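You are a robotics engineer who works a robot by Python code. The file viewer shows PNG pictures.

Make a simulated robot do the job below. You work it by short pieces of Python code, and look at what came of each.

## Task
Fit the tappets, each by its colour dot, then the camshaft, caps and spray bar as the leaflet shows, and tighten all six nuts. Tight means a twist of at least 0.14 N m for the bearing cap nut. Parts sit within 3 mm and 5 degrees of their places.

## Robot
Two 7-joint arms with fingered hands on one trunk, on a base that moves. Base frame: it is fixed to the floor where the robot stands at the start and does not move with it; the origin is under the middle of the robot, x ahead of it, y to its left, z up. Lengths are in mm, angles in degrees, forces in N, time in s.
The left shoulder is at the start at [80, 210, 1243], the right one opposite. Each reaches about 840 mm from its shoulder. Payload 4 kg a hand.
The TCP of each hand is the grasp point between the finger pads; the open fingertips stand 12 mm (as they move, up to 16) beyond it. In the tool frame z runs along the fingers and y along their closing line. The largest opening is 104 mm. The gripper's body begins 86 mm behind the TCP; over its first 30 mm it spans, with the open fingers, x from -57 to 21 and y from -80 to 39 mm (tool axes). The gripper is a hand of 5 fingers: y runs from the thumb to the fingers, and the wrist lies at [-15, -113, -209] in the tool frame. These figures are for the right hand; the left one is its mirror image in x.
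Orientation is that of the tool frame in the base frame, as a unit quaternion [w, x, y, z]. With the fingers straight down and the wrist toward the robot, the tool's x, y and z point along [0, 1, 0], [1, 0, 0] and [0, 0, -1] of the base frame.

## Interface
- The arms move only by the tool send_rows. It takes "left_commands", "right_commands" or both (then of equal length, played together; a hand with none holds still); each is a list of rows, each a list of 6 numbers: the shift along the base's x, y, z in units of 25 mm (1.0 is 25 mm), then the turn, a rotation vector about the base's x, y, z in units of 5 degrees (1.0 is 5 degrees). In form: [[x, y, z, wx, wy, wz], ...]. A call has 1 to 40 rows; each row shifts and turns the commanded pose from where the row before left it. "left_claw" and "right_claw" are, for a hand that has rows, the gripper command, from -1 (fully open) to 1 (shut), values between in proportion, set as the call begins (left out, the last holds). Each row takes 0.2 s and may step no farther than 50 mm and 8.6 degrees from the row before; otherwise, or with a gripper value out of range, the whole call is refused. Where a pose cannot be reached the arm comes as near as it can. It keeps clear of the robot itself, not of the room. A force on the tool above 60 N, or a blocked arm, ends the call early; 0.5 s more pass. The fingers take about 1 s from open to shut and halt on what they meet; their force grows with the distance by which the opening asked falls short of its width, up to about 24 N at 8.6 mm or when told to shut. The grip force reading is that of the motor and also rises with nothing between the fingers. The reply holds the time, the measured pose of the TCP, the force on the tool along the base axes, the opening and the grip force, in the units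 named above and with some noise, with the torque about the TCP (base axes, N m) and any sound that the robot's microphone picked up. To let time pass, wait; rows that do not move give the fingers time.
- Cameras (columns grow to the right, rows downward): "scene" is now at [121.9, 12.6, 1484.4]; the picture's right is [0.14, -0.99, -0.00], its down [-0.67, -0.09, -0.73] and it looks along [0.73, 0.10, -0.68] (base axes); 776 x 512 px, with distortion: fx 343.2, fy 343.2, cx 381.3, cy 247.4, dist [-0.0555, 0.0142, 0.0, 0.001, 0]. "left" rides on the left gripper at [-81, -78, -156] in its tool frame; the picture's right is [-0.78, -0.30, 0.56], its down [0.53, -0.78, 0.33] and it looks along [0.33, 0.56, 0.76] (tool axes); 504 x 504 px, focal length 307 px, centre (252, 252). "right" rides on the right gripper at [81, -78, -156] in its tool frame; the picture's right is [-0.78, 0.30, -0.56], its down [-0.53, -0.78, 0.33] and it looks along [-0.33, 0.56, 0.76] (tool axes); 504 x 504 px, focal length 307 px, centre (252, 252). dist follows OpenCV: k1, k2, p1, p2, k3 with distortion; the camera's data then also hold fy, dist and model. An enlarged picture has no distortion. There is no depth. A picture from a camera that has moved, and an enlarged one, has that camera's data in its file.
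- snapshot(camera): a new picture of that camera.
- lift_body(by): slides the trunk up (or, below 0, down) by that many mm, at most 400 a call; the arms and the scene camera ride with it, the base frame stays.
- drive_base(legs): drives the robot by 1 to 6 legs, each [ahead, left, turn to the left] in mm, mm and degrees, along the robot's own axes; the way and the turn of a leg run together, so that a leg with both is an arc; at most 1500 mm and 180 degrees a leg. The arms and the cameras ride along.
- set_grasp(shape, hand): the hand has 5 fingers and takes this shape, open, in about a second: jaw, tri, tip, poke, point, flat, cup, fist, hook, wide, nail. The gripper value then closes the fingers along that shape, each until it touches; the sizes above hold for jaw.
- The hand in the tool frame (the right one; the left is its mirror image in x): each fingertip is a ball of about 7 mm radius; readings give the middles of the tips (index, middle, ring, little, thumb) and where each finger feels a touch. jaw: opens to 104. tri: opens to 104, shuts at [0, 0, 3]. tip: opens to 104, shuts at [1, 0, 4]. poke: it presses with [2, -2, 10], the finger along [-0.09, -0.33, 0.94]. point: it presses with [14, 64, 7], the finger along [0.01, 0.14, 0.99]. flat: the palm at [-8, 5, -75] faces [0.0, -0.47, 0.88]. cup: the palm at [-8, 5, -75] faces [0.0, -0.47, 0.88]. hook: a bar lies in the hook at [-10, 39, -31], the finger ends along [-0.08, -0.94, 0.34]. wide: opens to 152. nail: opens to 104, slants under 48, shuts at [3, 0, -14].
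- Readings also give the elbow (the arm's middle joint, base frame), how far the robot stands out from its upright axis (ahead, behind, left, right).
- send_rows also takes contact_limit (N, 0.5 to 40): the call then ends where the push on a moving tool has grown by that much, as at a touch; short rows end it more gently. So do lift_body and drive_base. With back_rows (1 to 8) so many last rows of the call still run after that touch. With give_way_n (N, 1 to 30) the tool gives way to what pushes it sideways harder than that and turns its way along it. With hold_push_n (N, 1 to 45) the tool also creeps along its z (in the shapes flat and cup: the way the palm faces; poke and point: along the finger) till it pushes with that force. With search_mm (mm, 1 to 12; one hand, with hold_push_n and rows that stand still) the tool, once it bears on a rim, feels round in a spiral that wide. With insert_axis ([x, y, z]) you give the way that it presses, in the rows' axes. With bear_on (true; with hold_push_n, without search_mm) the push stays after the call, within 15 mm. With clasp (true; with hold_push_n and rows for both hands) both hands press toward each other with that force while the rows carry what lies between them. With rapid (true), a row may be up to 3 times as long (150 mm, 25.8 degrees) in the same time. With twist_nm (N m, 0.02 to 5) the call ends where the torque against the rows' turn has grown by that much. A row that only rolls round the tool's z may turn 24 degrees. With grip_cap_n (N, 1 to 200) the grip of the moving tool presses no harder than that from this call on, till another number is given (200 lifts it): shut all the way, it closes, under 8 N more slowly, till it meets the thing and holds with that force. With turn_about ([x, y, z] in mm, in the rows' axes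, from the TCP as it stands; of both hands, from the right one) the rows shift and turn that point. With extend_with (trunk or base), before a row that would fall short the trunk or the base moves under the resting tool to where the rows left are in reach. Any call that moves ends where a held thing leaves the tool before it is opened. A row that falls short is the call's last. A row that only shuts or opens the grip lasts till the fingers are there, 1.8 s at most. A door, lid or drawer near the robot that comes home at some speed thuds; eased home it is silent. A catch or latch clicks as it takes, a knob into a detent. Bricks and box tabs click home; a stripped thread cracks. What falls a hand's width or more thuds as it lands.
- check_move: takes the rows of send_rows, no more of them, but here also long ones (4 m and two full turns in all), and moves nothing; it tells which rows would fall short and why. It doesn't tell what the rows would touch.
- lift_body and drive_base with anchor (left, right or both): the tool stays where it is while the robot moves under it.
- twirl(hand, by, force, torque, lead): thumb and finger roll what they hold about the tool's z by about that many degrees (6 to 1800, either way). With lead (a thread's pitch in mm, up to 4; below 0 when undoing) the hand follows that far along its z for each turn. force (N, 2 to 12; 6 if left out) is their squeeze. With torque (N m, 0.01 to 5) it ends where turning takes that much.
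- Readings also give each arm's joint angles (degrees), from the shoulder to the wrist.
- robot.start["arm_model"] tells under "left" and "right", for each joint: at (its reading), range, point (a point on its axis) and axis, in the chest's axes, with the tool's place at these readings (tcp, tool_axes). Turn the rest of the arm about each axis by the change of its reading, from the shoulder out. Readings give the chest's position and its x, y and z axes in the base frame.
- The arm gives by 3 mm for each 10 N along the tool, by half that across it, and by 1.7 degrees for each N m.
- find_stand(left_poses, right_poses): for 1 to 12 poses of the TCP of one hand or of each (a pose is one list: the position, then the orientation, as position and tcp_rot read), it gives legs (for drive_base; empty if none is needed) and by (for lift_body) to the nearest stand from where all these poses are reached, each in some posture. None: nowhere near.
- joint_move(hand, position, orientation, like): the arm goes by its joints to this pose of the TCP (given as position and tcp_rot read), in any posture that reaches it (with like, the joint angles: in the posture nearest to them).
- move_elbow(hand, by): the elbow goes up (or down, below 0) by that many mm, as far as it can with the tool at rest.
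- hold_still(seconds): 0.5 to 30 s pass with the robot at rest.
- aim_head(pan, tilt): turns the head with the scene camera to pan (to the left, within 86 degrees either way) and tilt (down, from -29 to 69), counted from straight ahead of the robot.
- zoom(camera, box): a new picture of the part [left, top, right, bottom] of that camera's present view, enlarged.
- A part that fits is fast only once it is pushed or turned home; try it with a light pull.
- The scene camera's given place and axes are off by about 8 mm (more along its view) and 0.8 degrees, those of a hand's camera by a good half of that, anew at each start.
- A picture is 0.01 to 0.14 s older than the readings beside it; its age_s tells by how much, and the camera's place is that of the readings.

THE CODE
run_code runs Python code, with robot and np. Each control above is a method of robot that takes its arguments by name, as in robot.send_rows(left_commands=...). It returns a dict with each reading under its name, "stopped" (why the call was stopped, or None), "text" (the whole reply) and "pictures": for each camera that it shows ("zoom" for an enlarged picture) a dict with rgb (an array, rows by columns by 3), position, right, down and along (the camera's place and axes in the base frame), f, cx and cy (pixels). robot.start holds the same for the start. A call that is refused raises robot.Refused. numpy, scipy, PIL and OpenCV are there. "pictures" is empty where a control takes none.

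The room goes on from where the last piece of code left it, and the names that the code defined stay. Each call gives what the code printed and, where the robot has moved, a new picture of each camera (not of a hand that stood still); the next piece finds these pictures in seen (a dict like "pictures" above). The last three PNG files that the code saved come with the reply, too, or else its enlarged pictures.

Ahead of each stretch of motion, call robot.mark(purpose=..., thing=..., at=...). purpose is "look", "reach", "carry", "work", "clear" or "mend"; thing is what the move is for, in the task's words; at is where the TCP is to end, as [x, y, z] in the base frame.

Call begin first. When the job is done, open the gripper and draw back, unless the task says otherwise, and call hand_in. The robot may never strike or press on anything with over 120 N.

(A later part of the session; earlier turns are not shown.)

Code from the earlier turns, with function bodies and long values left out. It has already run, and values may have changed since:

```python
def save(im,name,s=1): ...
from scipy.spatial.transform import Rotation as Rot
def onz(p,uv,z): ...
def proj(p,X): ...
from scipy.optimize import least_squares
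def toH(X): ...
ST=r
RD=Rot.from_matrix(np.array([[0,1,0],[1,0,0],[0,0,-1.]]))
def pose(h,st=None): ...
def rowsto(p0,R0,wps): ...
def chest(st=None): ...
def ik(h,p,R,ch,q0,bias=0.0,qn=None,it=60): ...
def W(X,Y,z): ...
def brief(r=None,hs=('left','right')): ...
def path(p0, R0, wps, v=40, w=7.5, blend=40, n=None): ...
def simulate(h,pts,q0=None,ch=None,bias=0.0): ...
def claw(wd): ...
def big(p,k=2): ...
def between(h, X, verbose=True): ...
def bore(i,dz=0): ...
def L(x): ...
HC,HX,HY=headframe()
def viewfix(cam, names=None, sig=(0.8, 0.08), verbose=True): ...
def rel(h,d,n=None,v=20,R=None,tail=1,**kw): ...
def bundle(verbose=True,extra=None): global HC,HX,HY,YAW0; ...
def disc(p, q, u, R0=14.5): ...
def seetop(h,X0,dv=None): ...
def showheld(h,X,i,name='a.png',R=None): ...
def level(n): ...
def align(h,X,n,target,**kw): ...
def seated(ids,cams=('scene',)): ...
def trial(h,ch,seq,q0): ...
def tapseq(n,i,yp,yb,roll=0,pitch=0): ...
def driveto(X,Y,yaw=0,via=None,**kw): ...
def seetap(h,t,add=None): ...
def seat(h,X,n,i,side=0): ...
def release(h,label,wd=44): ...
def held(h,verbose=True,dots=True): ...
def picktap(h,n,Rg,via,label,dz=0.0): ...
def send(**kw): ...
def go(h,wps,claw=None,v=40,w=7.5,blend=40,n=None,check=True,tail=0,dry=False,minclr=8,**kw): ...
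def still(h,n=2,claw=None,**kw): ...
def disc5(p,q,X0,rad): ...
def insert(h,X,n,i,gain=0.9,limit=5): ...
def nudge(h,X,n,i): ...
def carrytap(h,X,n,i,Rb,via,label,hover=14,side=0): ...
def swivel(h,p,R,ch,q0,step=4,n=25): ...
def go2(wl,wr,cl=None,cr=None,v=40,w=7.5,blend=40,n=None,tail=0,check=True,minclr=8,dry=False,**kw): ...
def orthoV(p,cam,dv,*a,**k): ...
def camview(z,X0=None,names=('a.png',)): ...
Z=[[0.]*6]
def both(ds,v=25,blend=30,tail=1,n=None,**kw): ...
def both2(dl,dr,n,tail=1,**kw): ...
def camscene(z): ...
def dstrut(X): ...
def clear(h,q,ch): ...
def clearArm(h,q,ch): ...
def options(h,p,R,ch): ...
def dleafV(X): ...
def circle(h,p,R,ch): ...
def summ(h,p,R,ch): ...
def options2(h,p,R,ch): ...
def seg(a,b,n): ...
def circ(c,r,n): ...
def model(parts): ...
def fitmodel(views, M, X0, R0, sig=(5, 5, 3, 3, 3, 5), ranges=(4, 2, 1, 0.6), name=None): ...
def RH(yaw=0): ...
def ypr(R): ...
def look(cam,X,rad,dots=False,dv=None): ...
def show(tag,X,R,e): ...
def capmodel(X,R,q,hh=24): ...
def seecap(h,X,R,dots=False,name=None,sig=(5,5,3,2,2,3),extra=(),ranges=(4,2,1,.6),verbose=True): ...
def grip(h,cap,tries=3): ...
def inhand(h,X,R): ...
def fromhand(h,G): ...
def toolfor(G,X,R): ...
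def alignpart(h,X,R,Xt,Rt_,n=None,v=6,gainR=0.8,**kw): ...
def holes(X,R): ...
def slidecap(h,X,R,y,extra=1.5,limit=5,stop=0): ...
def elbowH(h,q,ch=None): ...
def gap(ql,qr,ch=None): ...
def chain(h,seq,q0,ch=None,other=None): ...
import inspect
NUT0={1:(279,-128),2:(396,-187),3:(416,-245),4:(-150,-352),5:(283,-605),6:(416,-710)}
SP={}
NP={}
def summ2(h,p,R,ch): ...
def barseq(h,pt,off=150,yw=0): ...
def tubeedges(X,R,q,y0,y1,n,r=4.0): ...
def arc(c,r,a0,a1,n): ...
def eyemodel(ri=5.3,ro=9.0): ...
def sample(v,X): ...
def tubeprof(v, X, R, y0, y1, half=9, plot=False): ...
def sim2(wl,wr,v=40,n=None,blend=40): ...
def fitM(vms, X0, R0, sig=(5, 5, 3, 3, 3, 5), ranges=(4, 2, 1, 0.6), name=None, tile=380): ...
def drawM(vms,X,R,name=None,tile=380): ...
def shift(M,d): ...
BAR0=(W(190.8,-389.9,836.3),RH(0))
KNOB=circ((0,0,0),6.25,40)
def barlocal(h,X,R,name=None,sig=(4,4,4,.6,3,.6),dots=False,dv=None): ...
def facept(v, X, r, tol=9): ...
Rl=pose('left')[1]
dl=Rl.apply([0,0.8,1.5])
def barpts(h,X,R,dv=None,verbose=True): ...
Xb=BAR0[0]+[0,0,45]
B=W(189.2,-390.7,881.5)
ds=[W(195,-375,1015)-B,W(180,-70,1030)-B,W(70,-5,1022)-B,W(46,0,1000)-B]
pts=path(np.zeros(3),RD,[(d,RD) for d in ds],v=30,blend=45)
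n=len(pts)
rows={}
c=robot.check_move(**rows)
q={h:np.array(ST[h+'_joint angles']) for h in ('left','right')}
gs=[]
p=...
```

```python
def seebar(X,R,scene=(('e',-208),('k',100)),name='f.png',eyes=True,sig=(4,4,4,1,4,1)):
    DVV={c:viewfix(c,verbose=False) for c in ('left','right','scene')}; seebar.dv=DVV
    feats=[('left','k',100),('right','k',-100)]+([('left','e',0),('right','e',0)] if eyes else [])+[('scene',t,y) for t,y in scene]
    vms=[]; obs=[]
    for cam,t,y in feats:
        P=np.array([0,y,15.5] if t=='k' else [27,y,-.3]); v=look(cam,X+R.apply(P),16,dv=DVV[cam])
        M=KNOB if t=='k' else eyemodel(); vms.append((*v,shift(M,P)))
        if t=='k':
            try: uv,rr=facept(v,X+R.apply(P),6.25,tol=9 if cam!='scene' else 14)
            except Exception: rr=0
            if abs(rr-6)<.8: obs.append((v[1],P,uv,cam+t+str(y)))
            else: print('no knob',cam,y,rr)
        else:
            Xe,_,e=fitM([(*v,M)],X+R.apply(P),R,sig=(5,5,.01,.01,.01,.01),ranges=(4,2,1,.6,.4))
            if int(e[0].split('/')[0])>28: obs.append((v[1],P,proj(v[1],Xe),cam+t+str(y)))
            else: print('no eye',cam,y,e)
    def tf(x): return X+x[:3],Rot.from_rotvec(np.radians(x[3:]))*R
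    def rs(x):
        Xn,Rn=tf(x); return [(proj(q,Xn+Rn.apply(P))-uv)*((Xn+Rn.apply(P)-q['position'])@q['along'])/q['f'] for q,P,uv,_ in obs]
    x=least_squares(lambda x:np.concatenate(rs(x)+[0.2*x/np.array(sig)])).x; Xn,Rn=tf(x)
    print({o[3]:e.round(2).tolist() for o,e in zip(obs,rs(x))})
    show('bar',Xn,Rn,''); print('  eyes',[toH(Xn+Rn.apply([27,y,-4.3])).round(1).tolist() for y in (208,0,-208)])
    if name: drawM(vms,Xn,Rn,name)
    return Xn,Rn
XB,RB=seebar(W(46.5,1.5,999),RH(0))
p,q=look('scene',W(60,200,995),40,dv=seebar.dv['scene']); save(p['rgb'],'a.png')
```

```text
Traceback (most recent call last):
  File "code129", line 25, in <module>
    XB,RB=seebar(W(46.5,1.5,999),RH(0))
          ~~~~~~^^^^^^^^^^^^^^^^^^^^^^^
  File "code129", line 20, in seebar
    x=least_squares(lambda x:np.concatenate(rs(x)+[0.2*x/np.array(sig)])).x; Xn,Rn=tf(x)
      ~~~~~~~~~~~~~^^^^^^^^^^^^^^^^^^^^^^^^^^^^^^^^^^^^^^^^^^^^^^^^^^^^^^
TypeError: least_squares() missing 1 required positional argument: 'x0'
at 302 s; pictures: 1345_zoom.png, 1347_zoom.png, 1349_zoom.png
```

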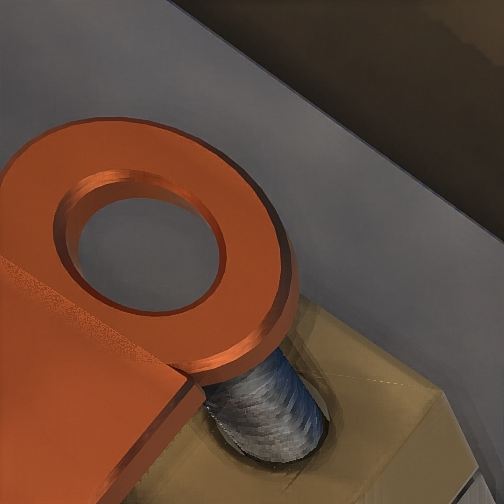

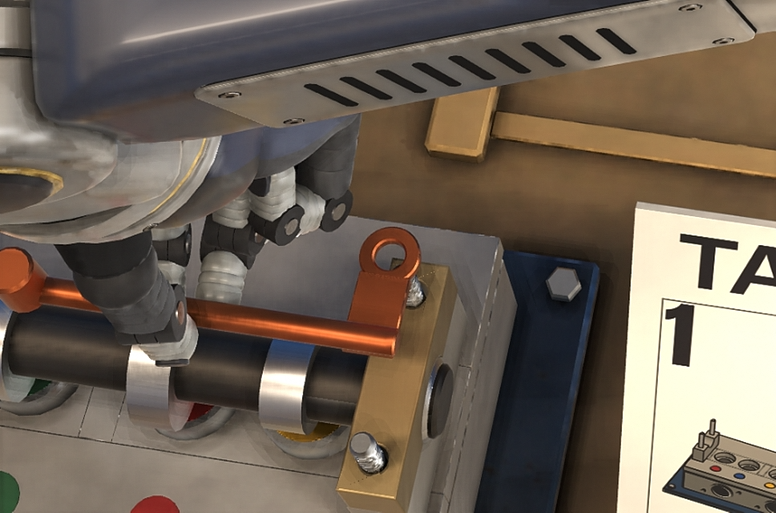

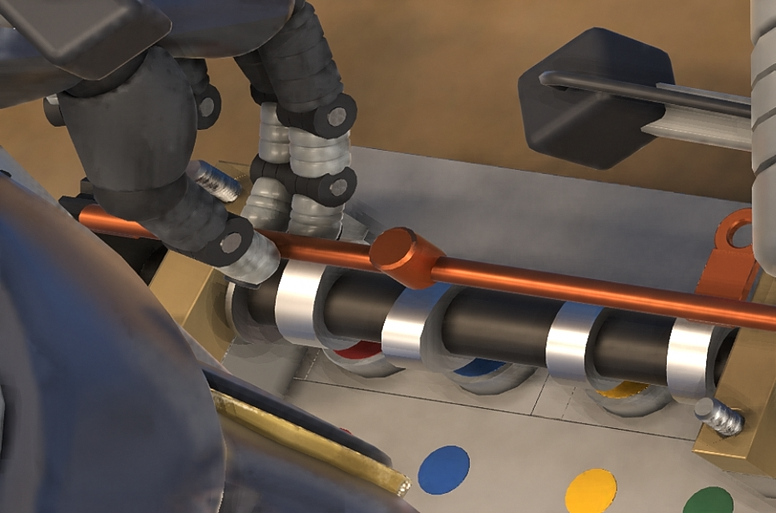

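```python
src=inspect.getsource(seebar).replace("[0.2*x/np.array(sig)])).x","[0.2*x/np.array(sig)]),np.zeros(6)).x"); exec(src)
XB,RB=seebar(W(46.5,1.5,999),RH(0),scene=(('e',-208),('k',100),('k',-100)))
```

```text
{'leftk100': [-0.17, 0.05], 'rightk-100': [0.12, -0.11], 'lefte0': [0.12, -0.04], 'righte0': [-0.14, -0.16], 'scenee-208': [-0.0, 0.16], 'scenek100': [0.14, 0.2], 'scenek-100': [0.06, -0.05]}
bar [  46.71    1.94 1000.66] ypr [0.01 0.69 0.09] 
  eyes [[73.6, 210.0, 91.4], [73.7, 2.0, 91.0], [73.7, -206.0, 90.7]]
at 302 s; pictures: f.png
```

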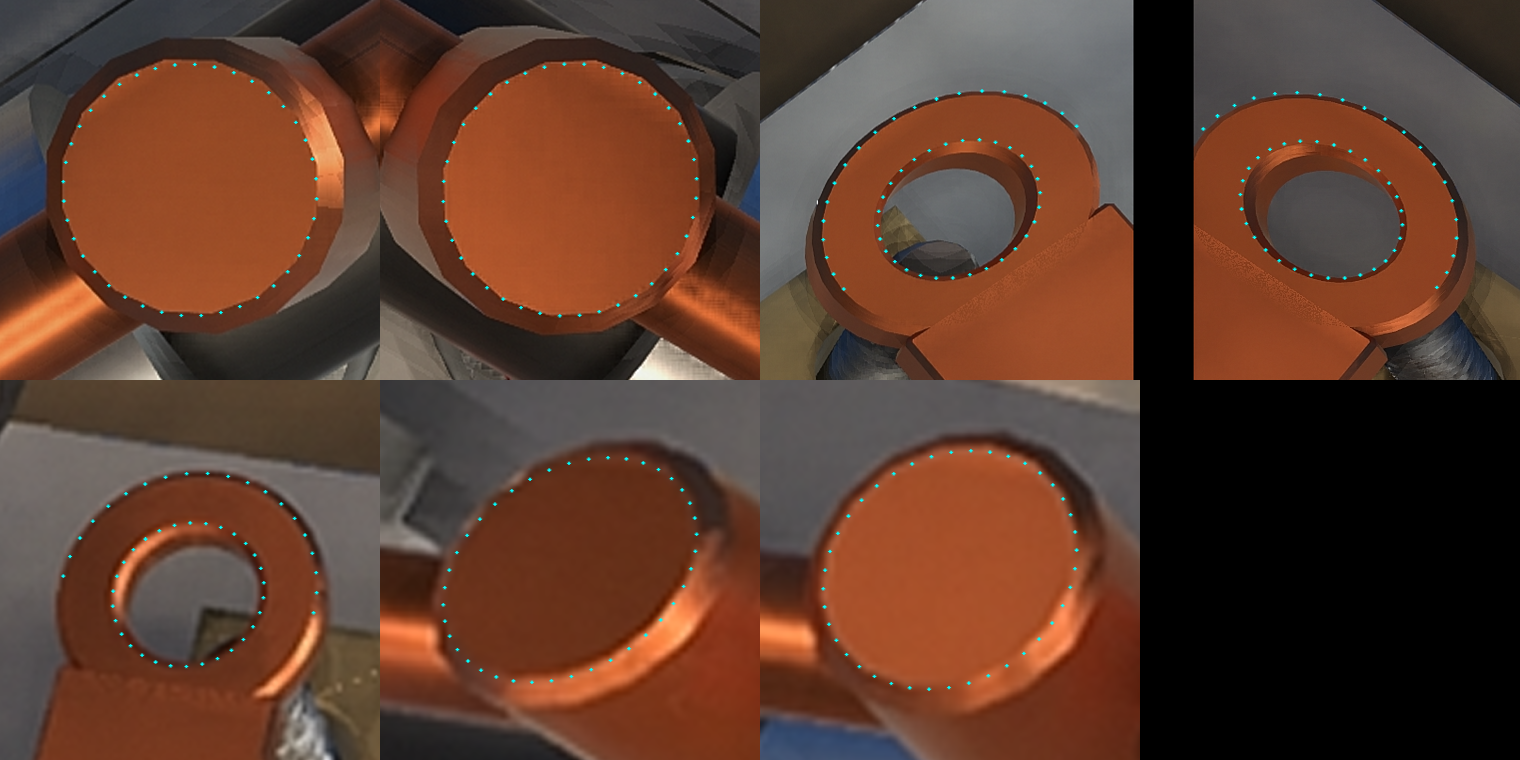

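```python
def barmove(X,R,ztube,n,gain=1.0,**kw):
    d={}
    for h,s in (('left',1),('right',-1)):
        cur=X+R.apply([27,s*150,-4.3]); d[h]=(W(73,s*150,ztube-4.3)-cur); d[h][:2]*=gain
    print({h:v.round(1) for h,v in d.items()})
    return both2(d['left'],d['right'],n,**kw)
barmove(XB,RB,991.3,3,contact_limit=3)
brief()
XB,RB=seebar(W(46,0,991.3),RB,scene=(('e',-208),('k',100),('k',-100)))
```

```text
{'left': array([-0.7, -1.9, -9.3]), 'right': array([-0.8, -1.9, -8.8])}
t=302.9 stop=None
left H(48.3,149.7,994.0) ypr(-0.1,-25.0,0.2) F[0.1, -0.9, -0.5] T[0.01, 0.03, 0.03] w=4.0 g=13.9 elb(-119,-62,1104) q[80, 21, -21, 92, 18, -104, -54] clr(45, 'palm-studs')
right H(43.8,-150.6,992.6) ypr(0.1,-24.8,0.0) F[0.6, -0.1, -0.5] T[-0.01, 0.02, -0.02] w=5.4 g=14.1 elb(124,-445,1292) q[-31, 70, -98, 72, 62, -80, 107] clr(44, 'palm-studs')
chest H(-210,-358,1391)
{'left_touch': [[-7.7, 3.9, 4.4], [9.3, 3.6, 4.3], None, None, [-0.3, -4.2, 2.5]], 'right_touch': [[8.5, 5.4, 2.6], [-9.1, 4.4, 1.0], None, None, [-0.8, -2.4, 1.0]], "left joints allow a turn about the tool's z of": [150.0, -140.0], "right joints allow a turn about the tool's z of": [70.0, -160.0]}
{'leftk100': [-0.02, -0.06], 'rightk-100': [0.06, -0.32], 'lefte0': [0.23, -0.07], 'righte0': [-0.2, -0.2], 'scenee-208': [-0.13, 0.23], 'scenek100': [0.14, 0.22], 'scenek-100': [0.11, -0.05]}
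bar [ 45.63  -0.78 991.81] ypr [-0.18  0.75 -0.38] 
  eyes [[73.2, 207.1, 80.8], [72.6, -0.9, 82.1], [71.9, -208.9, 83.5]]
at 303 s; pictures: scene, right, left, f.png
```

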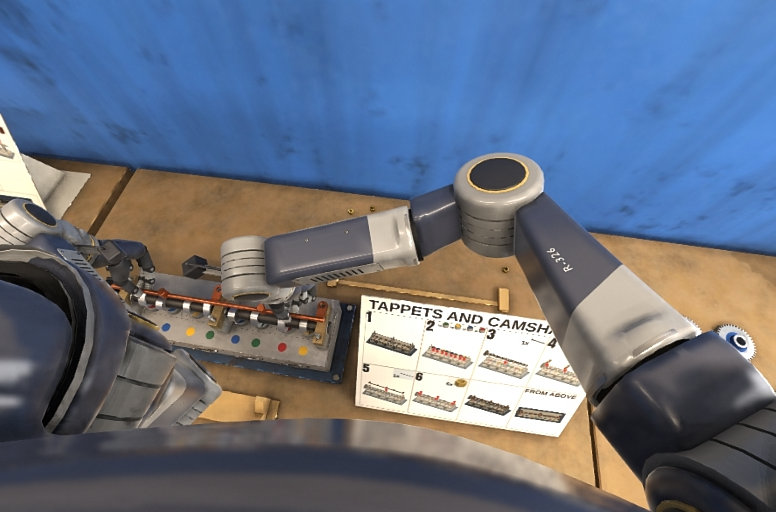

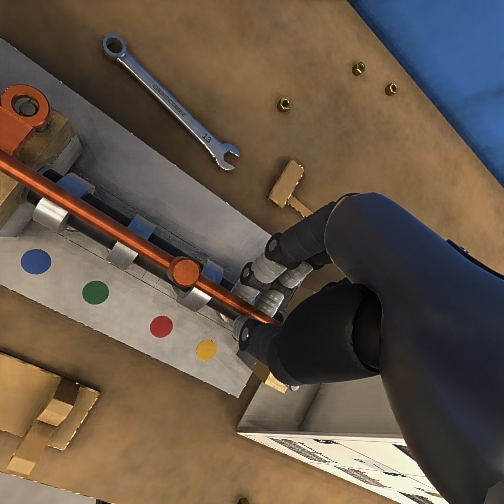

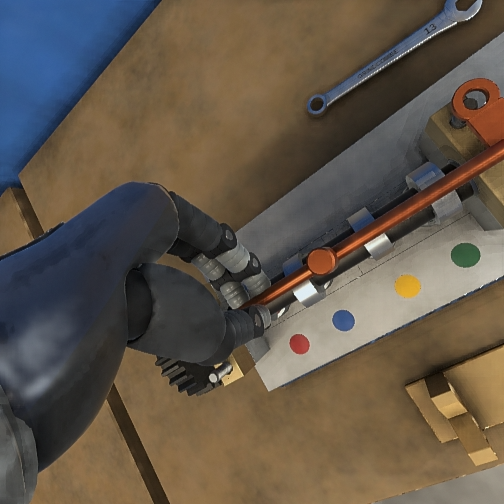

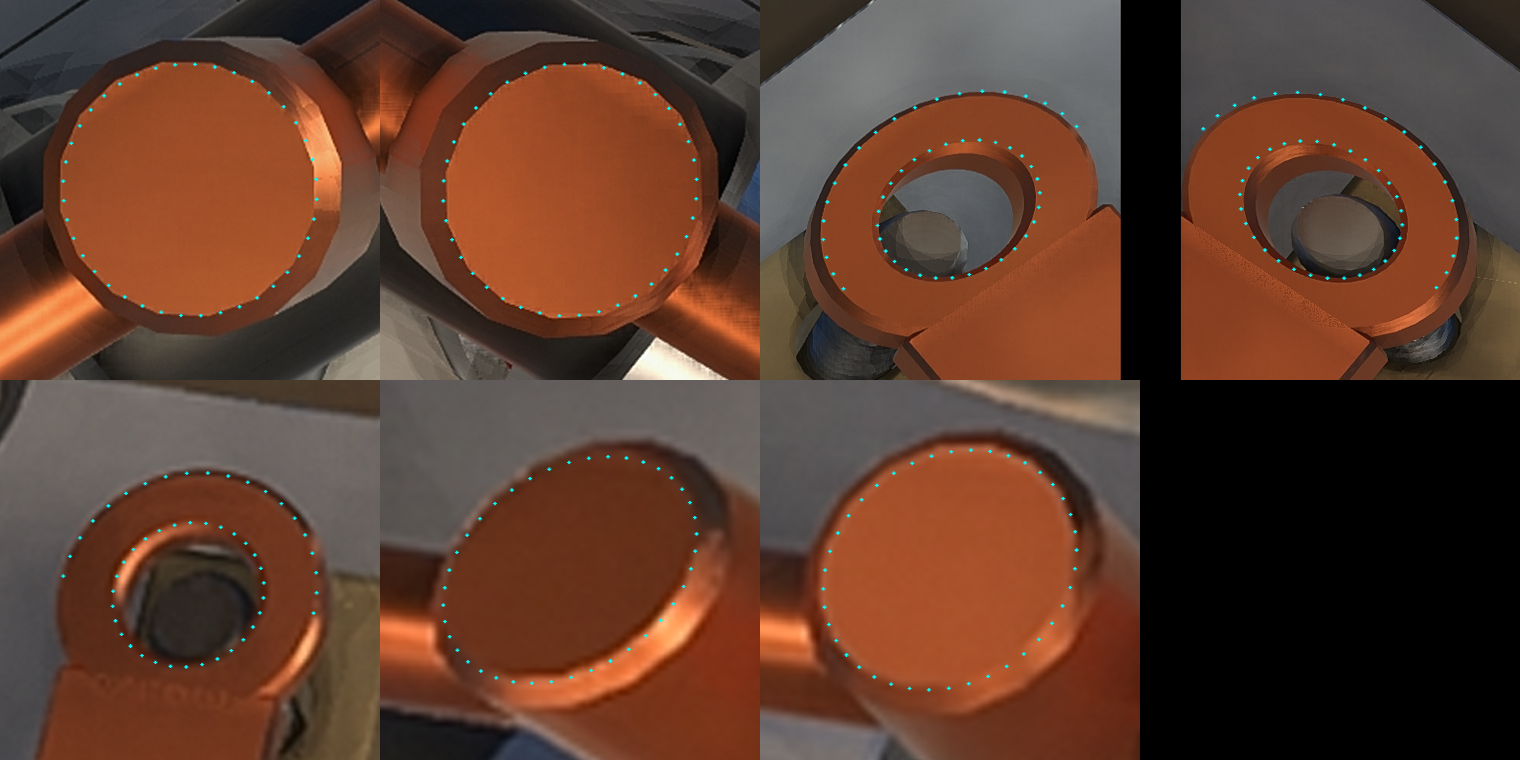

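```python
dl=HX*0.0+HY*0.8; dr=HX*0.8+HY*0.8+np.array([0,0,-1.0])
zs=[1.5,2,2,2.5,3.5,4,3.5,2.5,1.5]
rl=[[*L(dl/25),0,0,0]]+[[0,0,-z_/25,0,0,0] for z_ in zs]; rr_=[[*L(dr/25),0,0,0]]+[[0,0,-z_/25,0,0,0] for z_ in zs]
send(left_commands=rl,right_commands=rr_,contact_limit=3); brief()
zz=np.mean([pose(h)[0][2] for h in ('left','right')])-1.5
XB,RB=seebar(W(46,0,zz),RH(0),scene=(('e',-208),('k',100),('k',-100)))
```

```text
t=305.0 stop=stopped in row 8 (right hand): the force on the tool changed by as much as was asked; the commanded pose now lies on the row's line, as far along as the tool got
left H(49.1,151.8,981.1) ypr(-0.1,-24.8,0.1) F[0.1, -0.7, -0.4] T[0.01, 0.04, -0.02] w=4.3 g=14.2 elb(-119,-67,1100) q[80, 20, -21, 91, 18, -102, -54] clr(32, 'palm-studs')
right H(43.9,-151.2,978.7) ypr(0.5,-25.1,-0.1) F[-3.2, 1.4, -2.4] T[0.02, 0.01, -0.02] w=5.4 g=14.5 elb(117,-446,1284) q[-31, 69, -98, 70, 60, -79, 106] clr(29, 'palm-studs')
chest H(-210,-358,1391)
{'left_touch': [[-8.0, 3.7, 4.0], [7.7, 3.6, 3.4], None, None, [0.3, -3.8, 2.9]], 'right_touch': [[7.2, 4.1, -4.6], [-9.1, 2.7, -2.6], None, None, [-0.1, -3.3, -4.1]], "left joints allow a turn about the tool's z of": [150.0, -140.0], "right joints allow a turn about the tool's z of": [70.0, -150.0], 'stopped in row 8 (right hand)': "the force on the tool changed by as much as was asked; the commanded pose now lies on the row's line, as far along as the tool got"}
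{'leftk100': [-0.01, -0.02], 'rightk-100': [0.07, -0.39], 'lefte0': [0.26, -0.1], 'righte0': [-0.14, -0.2], 'scenee-208': [-0.28, 0.2], 'scenek100': [0.13, 0.2], 'scenek-100': [0.17, 0.04]}
bar [ 46.91  -0.61 980.43] ypr [-0.09  4.82 -0.71] 
  eyes [[73.6, 207.3, 66.3], [73.5, -0.7, 68.9], [73.4, -208.7, 71.4]]
at 305 s; pictures: scene, right, left, f.png
```

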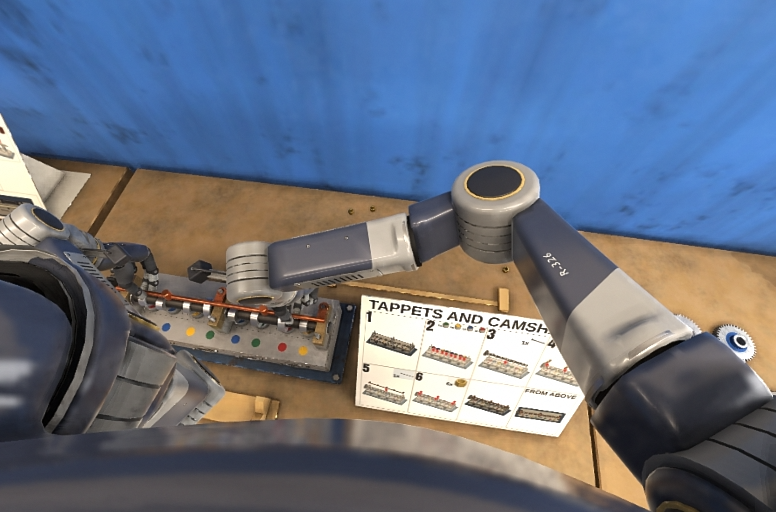

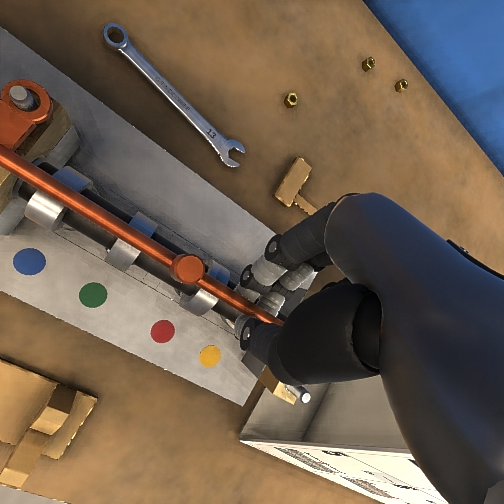

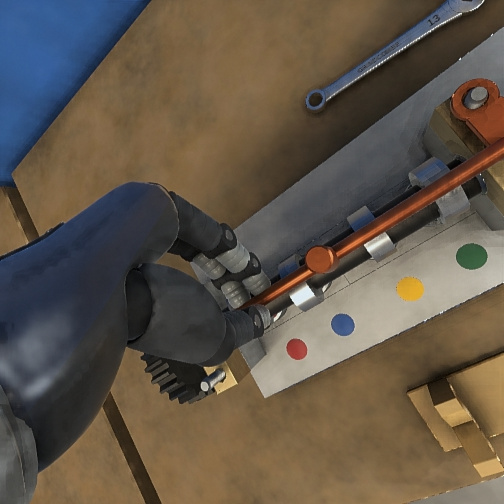

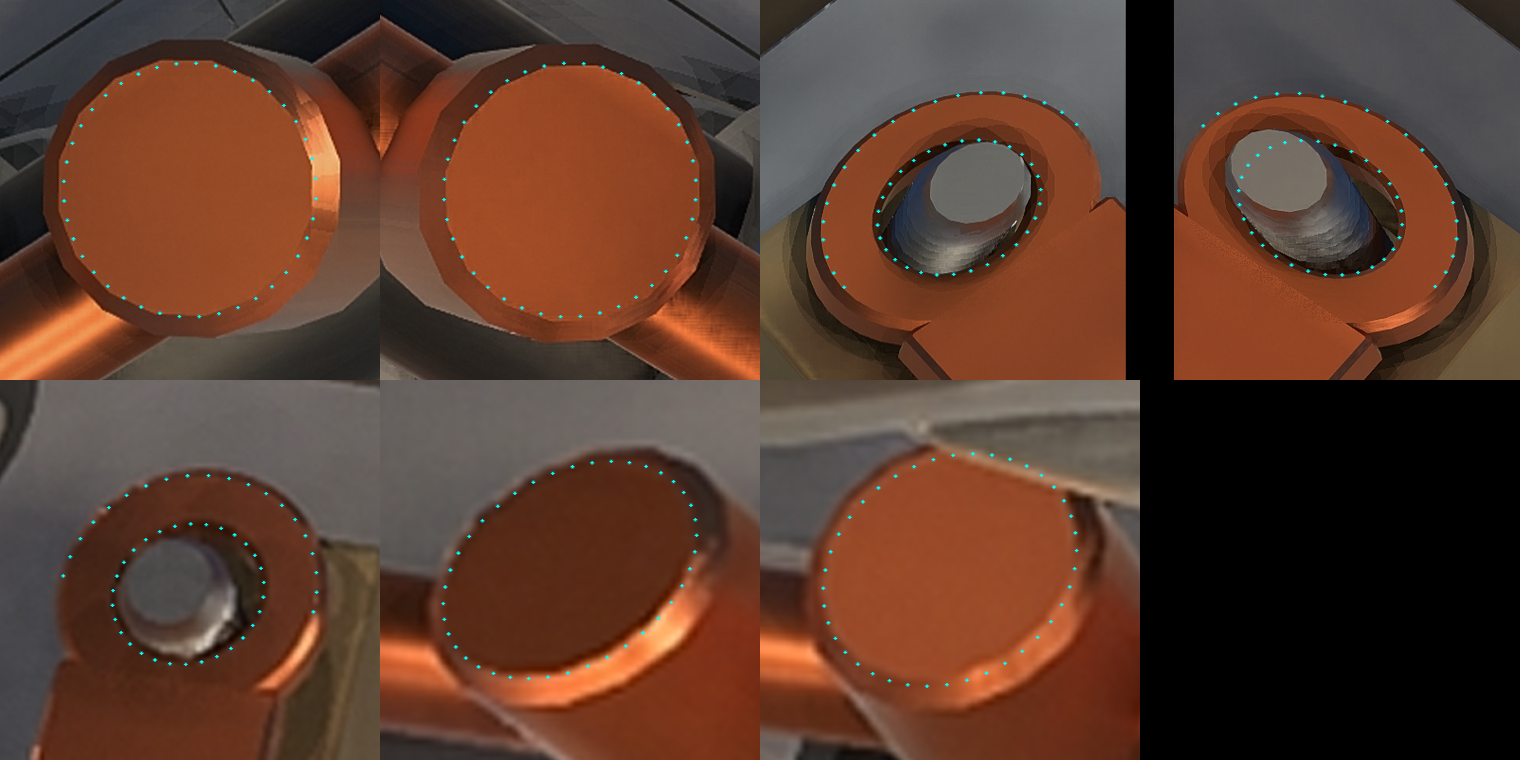

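```python
both2([0,0.3,-5.5],np.array([0,0.5,-5.5])-HX*0.7,3,contact_limit=3); brief()
```

```text
t=306.1 stop=None
left H(49.1,150.5,975.9) ypr(-0.1,-24.8,0.1) F[0.8, 0.3, 1.2] T[-0.04, -0.01, 0.0] w=4.4 g=13.8 elb(-119,-64,1102) q[80, 19, -21, 90, 17, -101, -55] clr(27, 'palm-studs')
right H(42.6,-150.4,973.1) ypr(0.6,-25.0,-0.2) F[-3.3, 0.5, -0.9] T[-0.06, -0.05, -0.05] w=2.8 g=14.1 elb(119,-445,1283) q[-31, 68, -98, 69, 60, -78, 106] clr(25, 'palm-studs')
chest H(-211,-358,1391)
{'left_touch': [[-8.7, 3.8, 4.0], [8.3, 3.7, 3.4], None, None, [0.0, -4.3, 3.6]], 'right_touch': [[8.5, 2.3, -5.3], None, None, None, [-1.9, -2.0, -4.7]], "left joints allow a turn about the tool's z of": [150.0, -130.0], "right joints allow a turn about the tool's z of": [70.0, -150.0]}
at 306 s; pictures: scene, right, left
```

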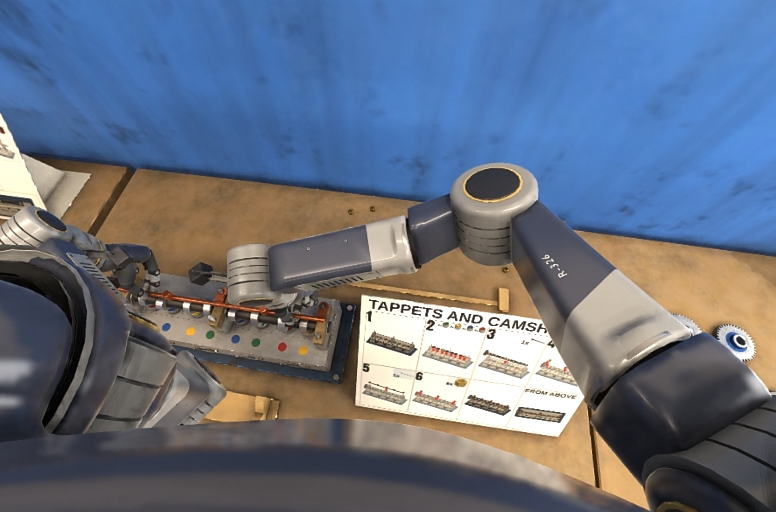

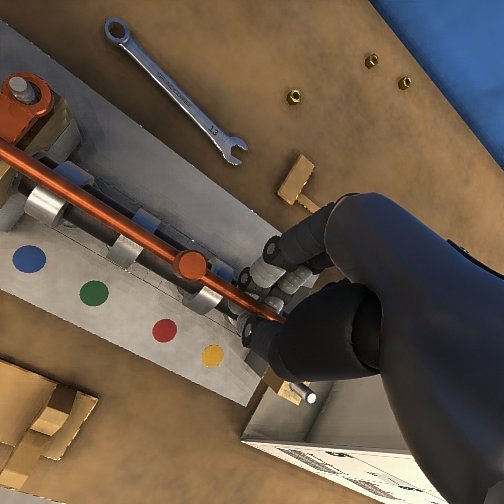

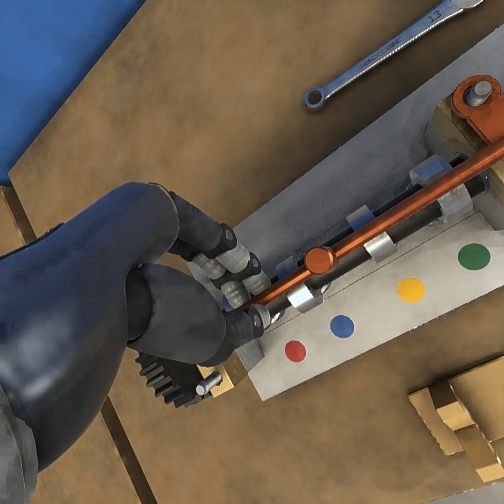

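```python
robot.mark(purpose='clear',thing='spray bar',at=L(pose('right')[0]+[20,0,60]))
send(left_commands=Z*2,right_commands=Z*2,left_claw=claw(19),right_claw=claw(19)); brief()
XB,RB=seebar(W(46,0,969.5),RH(0),scene=(('e',-208),('k',100)),eyes=True)
```

```text
t=307.6 stop=None
left H(49.4,150.3,975.9) ypr(-0.1,-24.8,0.1) F[0.3, 0.0, -0.6] T[0.03, 0.0, 0.02] w=18.9 g=0.0 elb(-119,-64,1102) q[80, 19, -21, 90, 17, -101, -55] clr(28, 'palm-studs')
right H(44.8,-150.8,974.5) ypr(0.5,-25.0,-0.1) F[-0.7, 0.1, 0.5] T[-0.02, -0.01, 0.0] w=19.9 g=0.1 elb(116,-447,1283) q[-31, 68, -98, 69, 60, -78, 106] clr(26, 'palm-studs')
chest H(-210,-359,1392)
{'left_mean force': [-0.03, 0.19, -0.14], 'right_mean force': [-1.22, 0.01, -0.32], "left joints allow a turn about the tool's z of": [150.0, -130.0], "right joints allow a turn about the tool's z of": [70.0, -150.0]}
{'leftk100': [-0.09, 0.12], 'rightk-100': [0.07, -0.3], 'lefte0': [0.22, -0.05], 'righte0': [-0.24, -0.18], 'scenee-208': [0.06, 0.17], 'scenek100': [0.26, 0.09]}
bar [ 45.54  -0.01 969.4 ] ypr [-0.12  0.3   0.05] 
  eyes [[73.0, 207.9, 60.1], [72.5, -0.1, 60.0], [72.1, -208.1, 59.8]]
at 308 s; pictures: scene, right, left, f.png
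```

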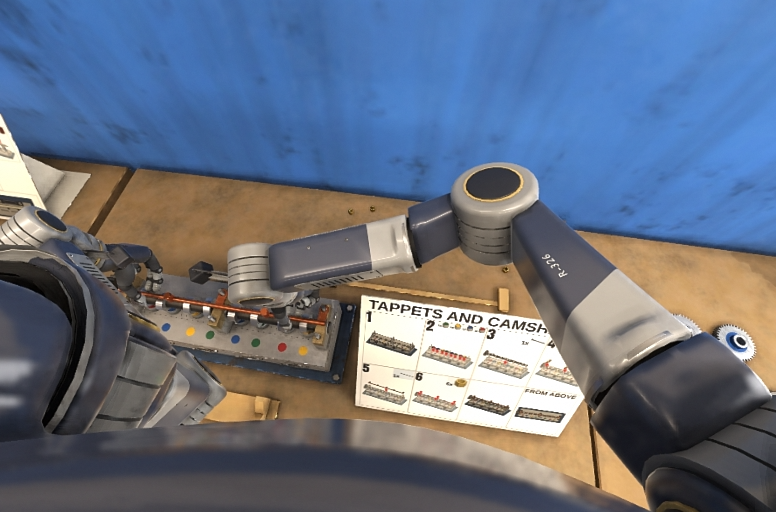

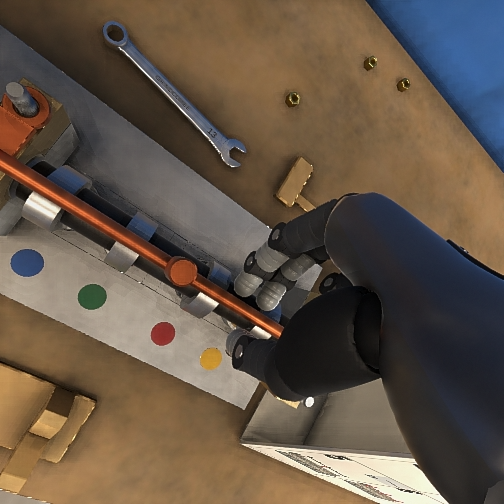

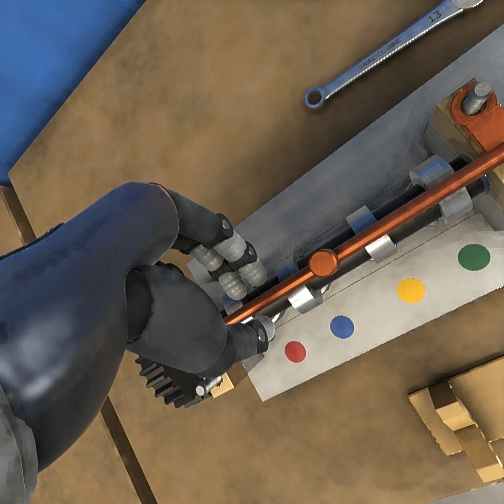

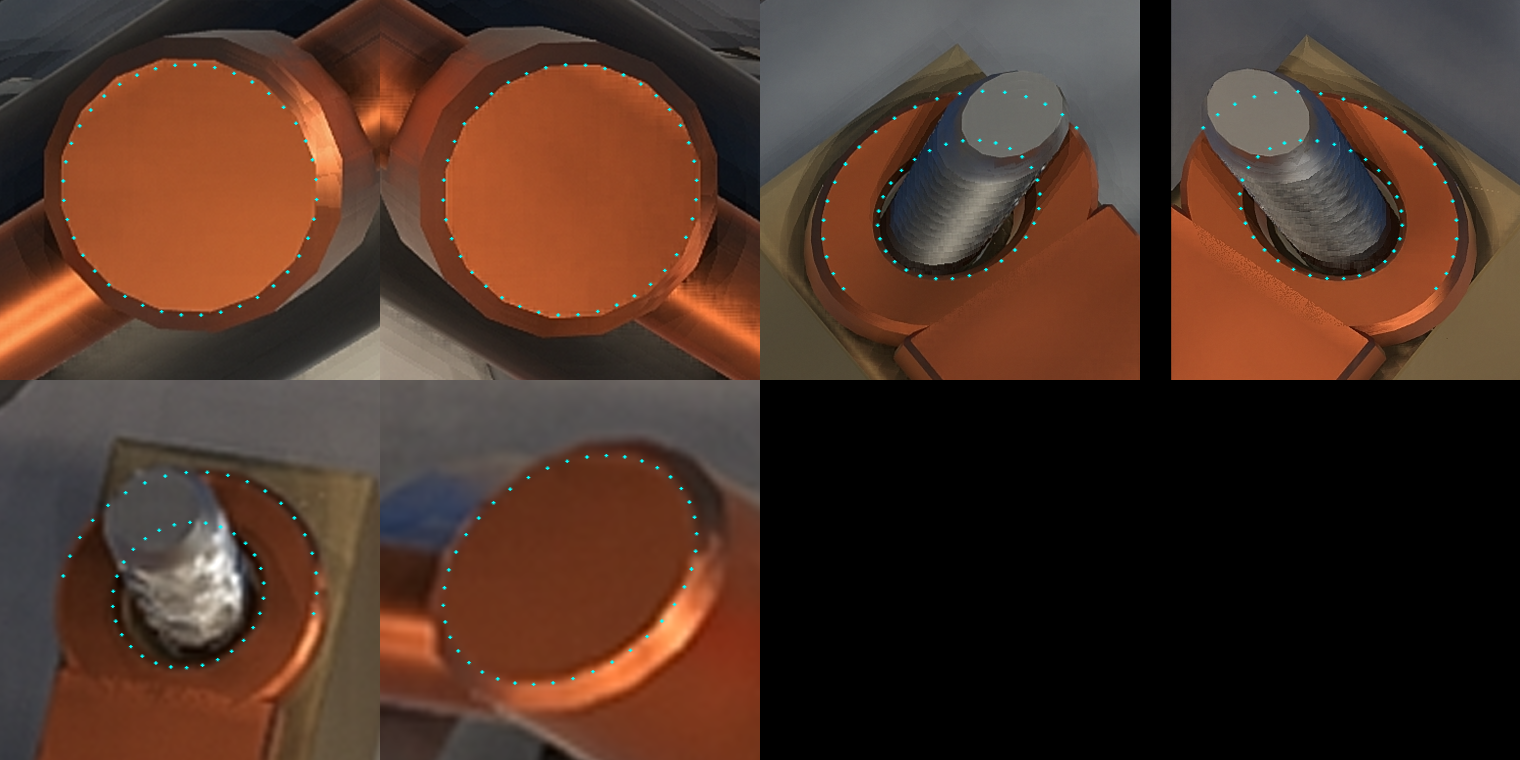

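```python
dvR=seebar.dv['right']
for k in (1,2,3): NP[k].append(look('right',W(*NUT0[k],828),14,dv=dvR))
def nutmodel(X,R,q,af=13.,hh=10.,ri=4.2,bottom=True):
    rc=af/np.sqrt(3); a=np.radians(30+60*np.arange(7)); V=np.stack([rc*np.cos(a),rc*np.sin(a),0*a],1); c=R.inv().apply(q['position']-X)
    parts=[circ((0,0,0),ri,24)]; vis=[]
    for i in range(6):
        m=(V[i]+V[i+1])/2; vis.append((c-m)[:2]@m[:2]/np.linalg.norm(m)/np.linalg.norm(c)>0.03)
    for i in range(6):
        parts.append(seg(V[i],V[i+1],7))
        if vis[i] and bottom: parts.append(seg(V[i]-[0,0,hh],V[i+1]-[0,0,hh],7))
        if (vis[i] or vis[i-1]) and bottom: parts.append(seg(V[i],V[i]-[0,0,hh],6))
    return model(parts)
def nutfit(vs,X,hh=10.,af=13.,yaws=range(0,60,10),sigz=3,name=None,tilt=.05,rg=(3,2,1,.6,.4),ri=4.2):
    best=None
    for yw in yaws:
        R=RH(yw); Xn=X
        for rr in (rg,rg[-3:]):
            vms=[(*v,nutmodel(Xn,R,v[1],af,hh,ri)) for v in vs]
            Xn,R,e=fitM(vms,Xn,R,sig=(5,5,sigz,tilt,tilt,10),ranges=rr)
        sc=sum(int(s.split('/')[0]) for s in e)/sum(int(s.split('/')[1]) for s in e)
        if best is None or sc>best[0]: best=(sc,Xn,R,vms)
    if name: drawM(best[3],best[1],best[2],name)
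    return best
ims=[]
for k in range(1,7):
    vs=[SP['n%d'%k]]+(NP.get(k,[])[-2:])
    for v in vs:
        ims.append((*v,circ((0,0,0),11,20)))
    a=drawM([(*v,circ((0,0,-3),11,20)) for v in vs]+[(*vs[0],circ((0,0,-3),11,20))]*(3-len(vs)),W(*NUT0[k],830),RH(0),tile=300); save(a,'n%d.png'%k) if False else None
    ims[-1]=a; globals()['im%d'%k]=a
save(np.concatenate([np.concatenate([globals()['im%d'%k] for k in ks],0) for ks in ((1,2,3),(4,5,6))],1),'a.png')
```

```text
at 308 s; pictures: a.png
```

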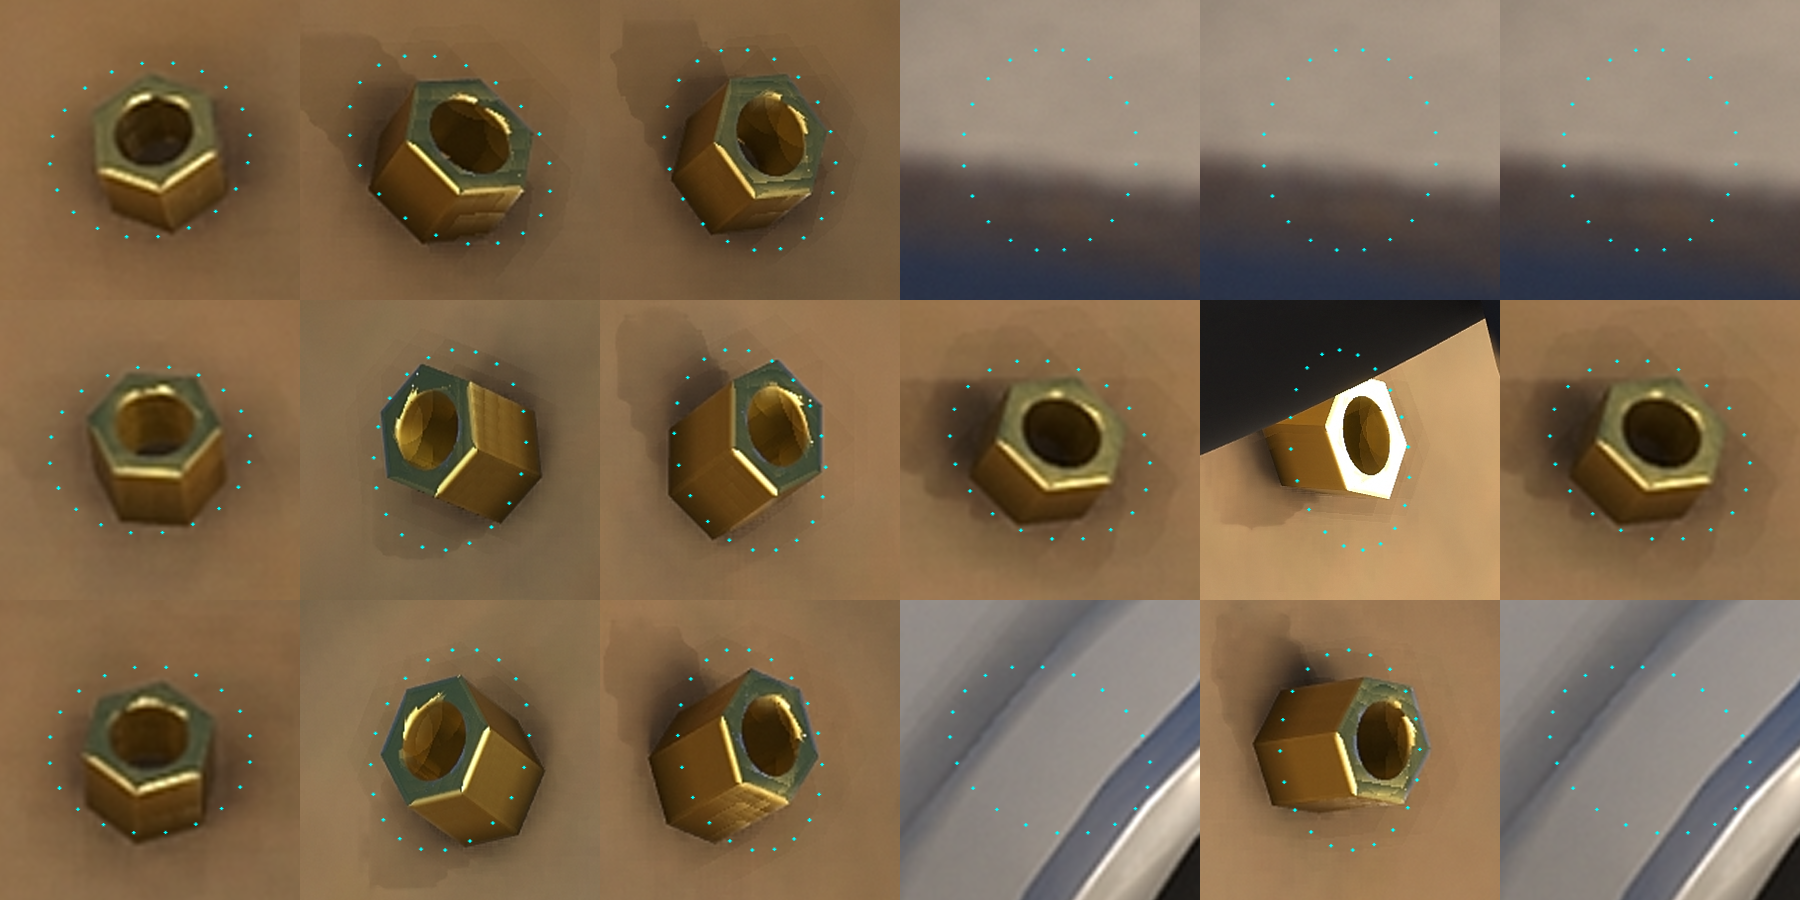

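```python
for hh in (8,9,10,11):
    b=nutfit([SP['n2']]+NP[2][-2:],W(*NUT0[2],820+hh),hh=hh,yaws=(0,10,50)); print(hh,round(b[0],2),toH(b[1])[:2],b[1][2].round(1),ypr(b[2])[0].round(1))
```

```text
8 0.88 [ 398.07 -187.07] 827.9 3.6
9 0.98 [ 397.69 -187.26] 829.5 3.3
10 0.99 [ 397.7  -187.26] 829.7 63.4
11 0.94 [ 397.77 -187.23] 829.8 3.5
at 308 s; pictures: none, as the robot has not moved
```

```python
NH=9.6; NUT={}
for k in (1,2,3,5,6):
    vs=([SP['n%d'%k]] if k!=6 else [])+(NP[k][-2:] if k!=5 else [])
    b=nutfit(vs,W(*NUT0[k],829.6),hh=NH,sigz=2 if len(vs)>1 else .01,name='n%d.png'%k if k in(2,5,6) else None); NUT[k]=(b[1],ypr(b[2])[0]%60)
    print(k,round(b[0],2),toH(b[1])[:2],b[1][2].round(1),'flats at yaw',round(NUT[k][1],1))
```

```text
1 1.0 [ 279.84 -128.65] 829.5 flats at yaw 47.8
2 0.97 [ 397.71 -187.24] 829.6 flats at yaw 3.5
3 0.98 [ 415.93 -244.86] 829.5 flats at yaw 26.4
5 0.99 [ 283.75 -605.47] 829.6 flats at yaw 15.4
6 1.0 [ 417.51 -710.91] 829.6 flats at yaw 28.2
at 308 s; pictures: n2.png, n5.png, n6.png
```

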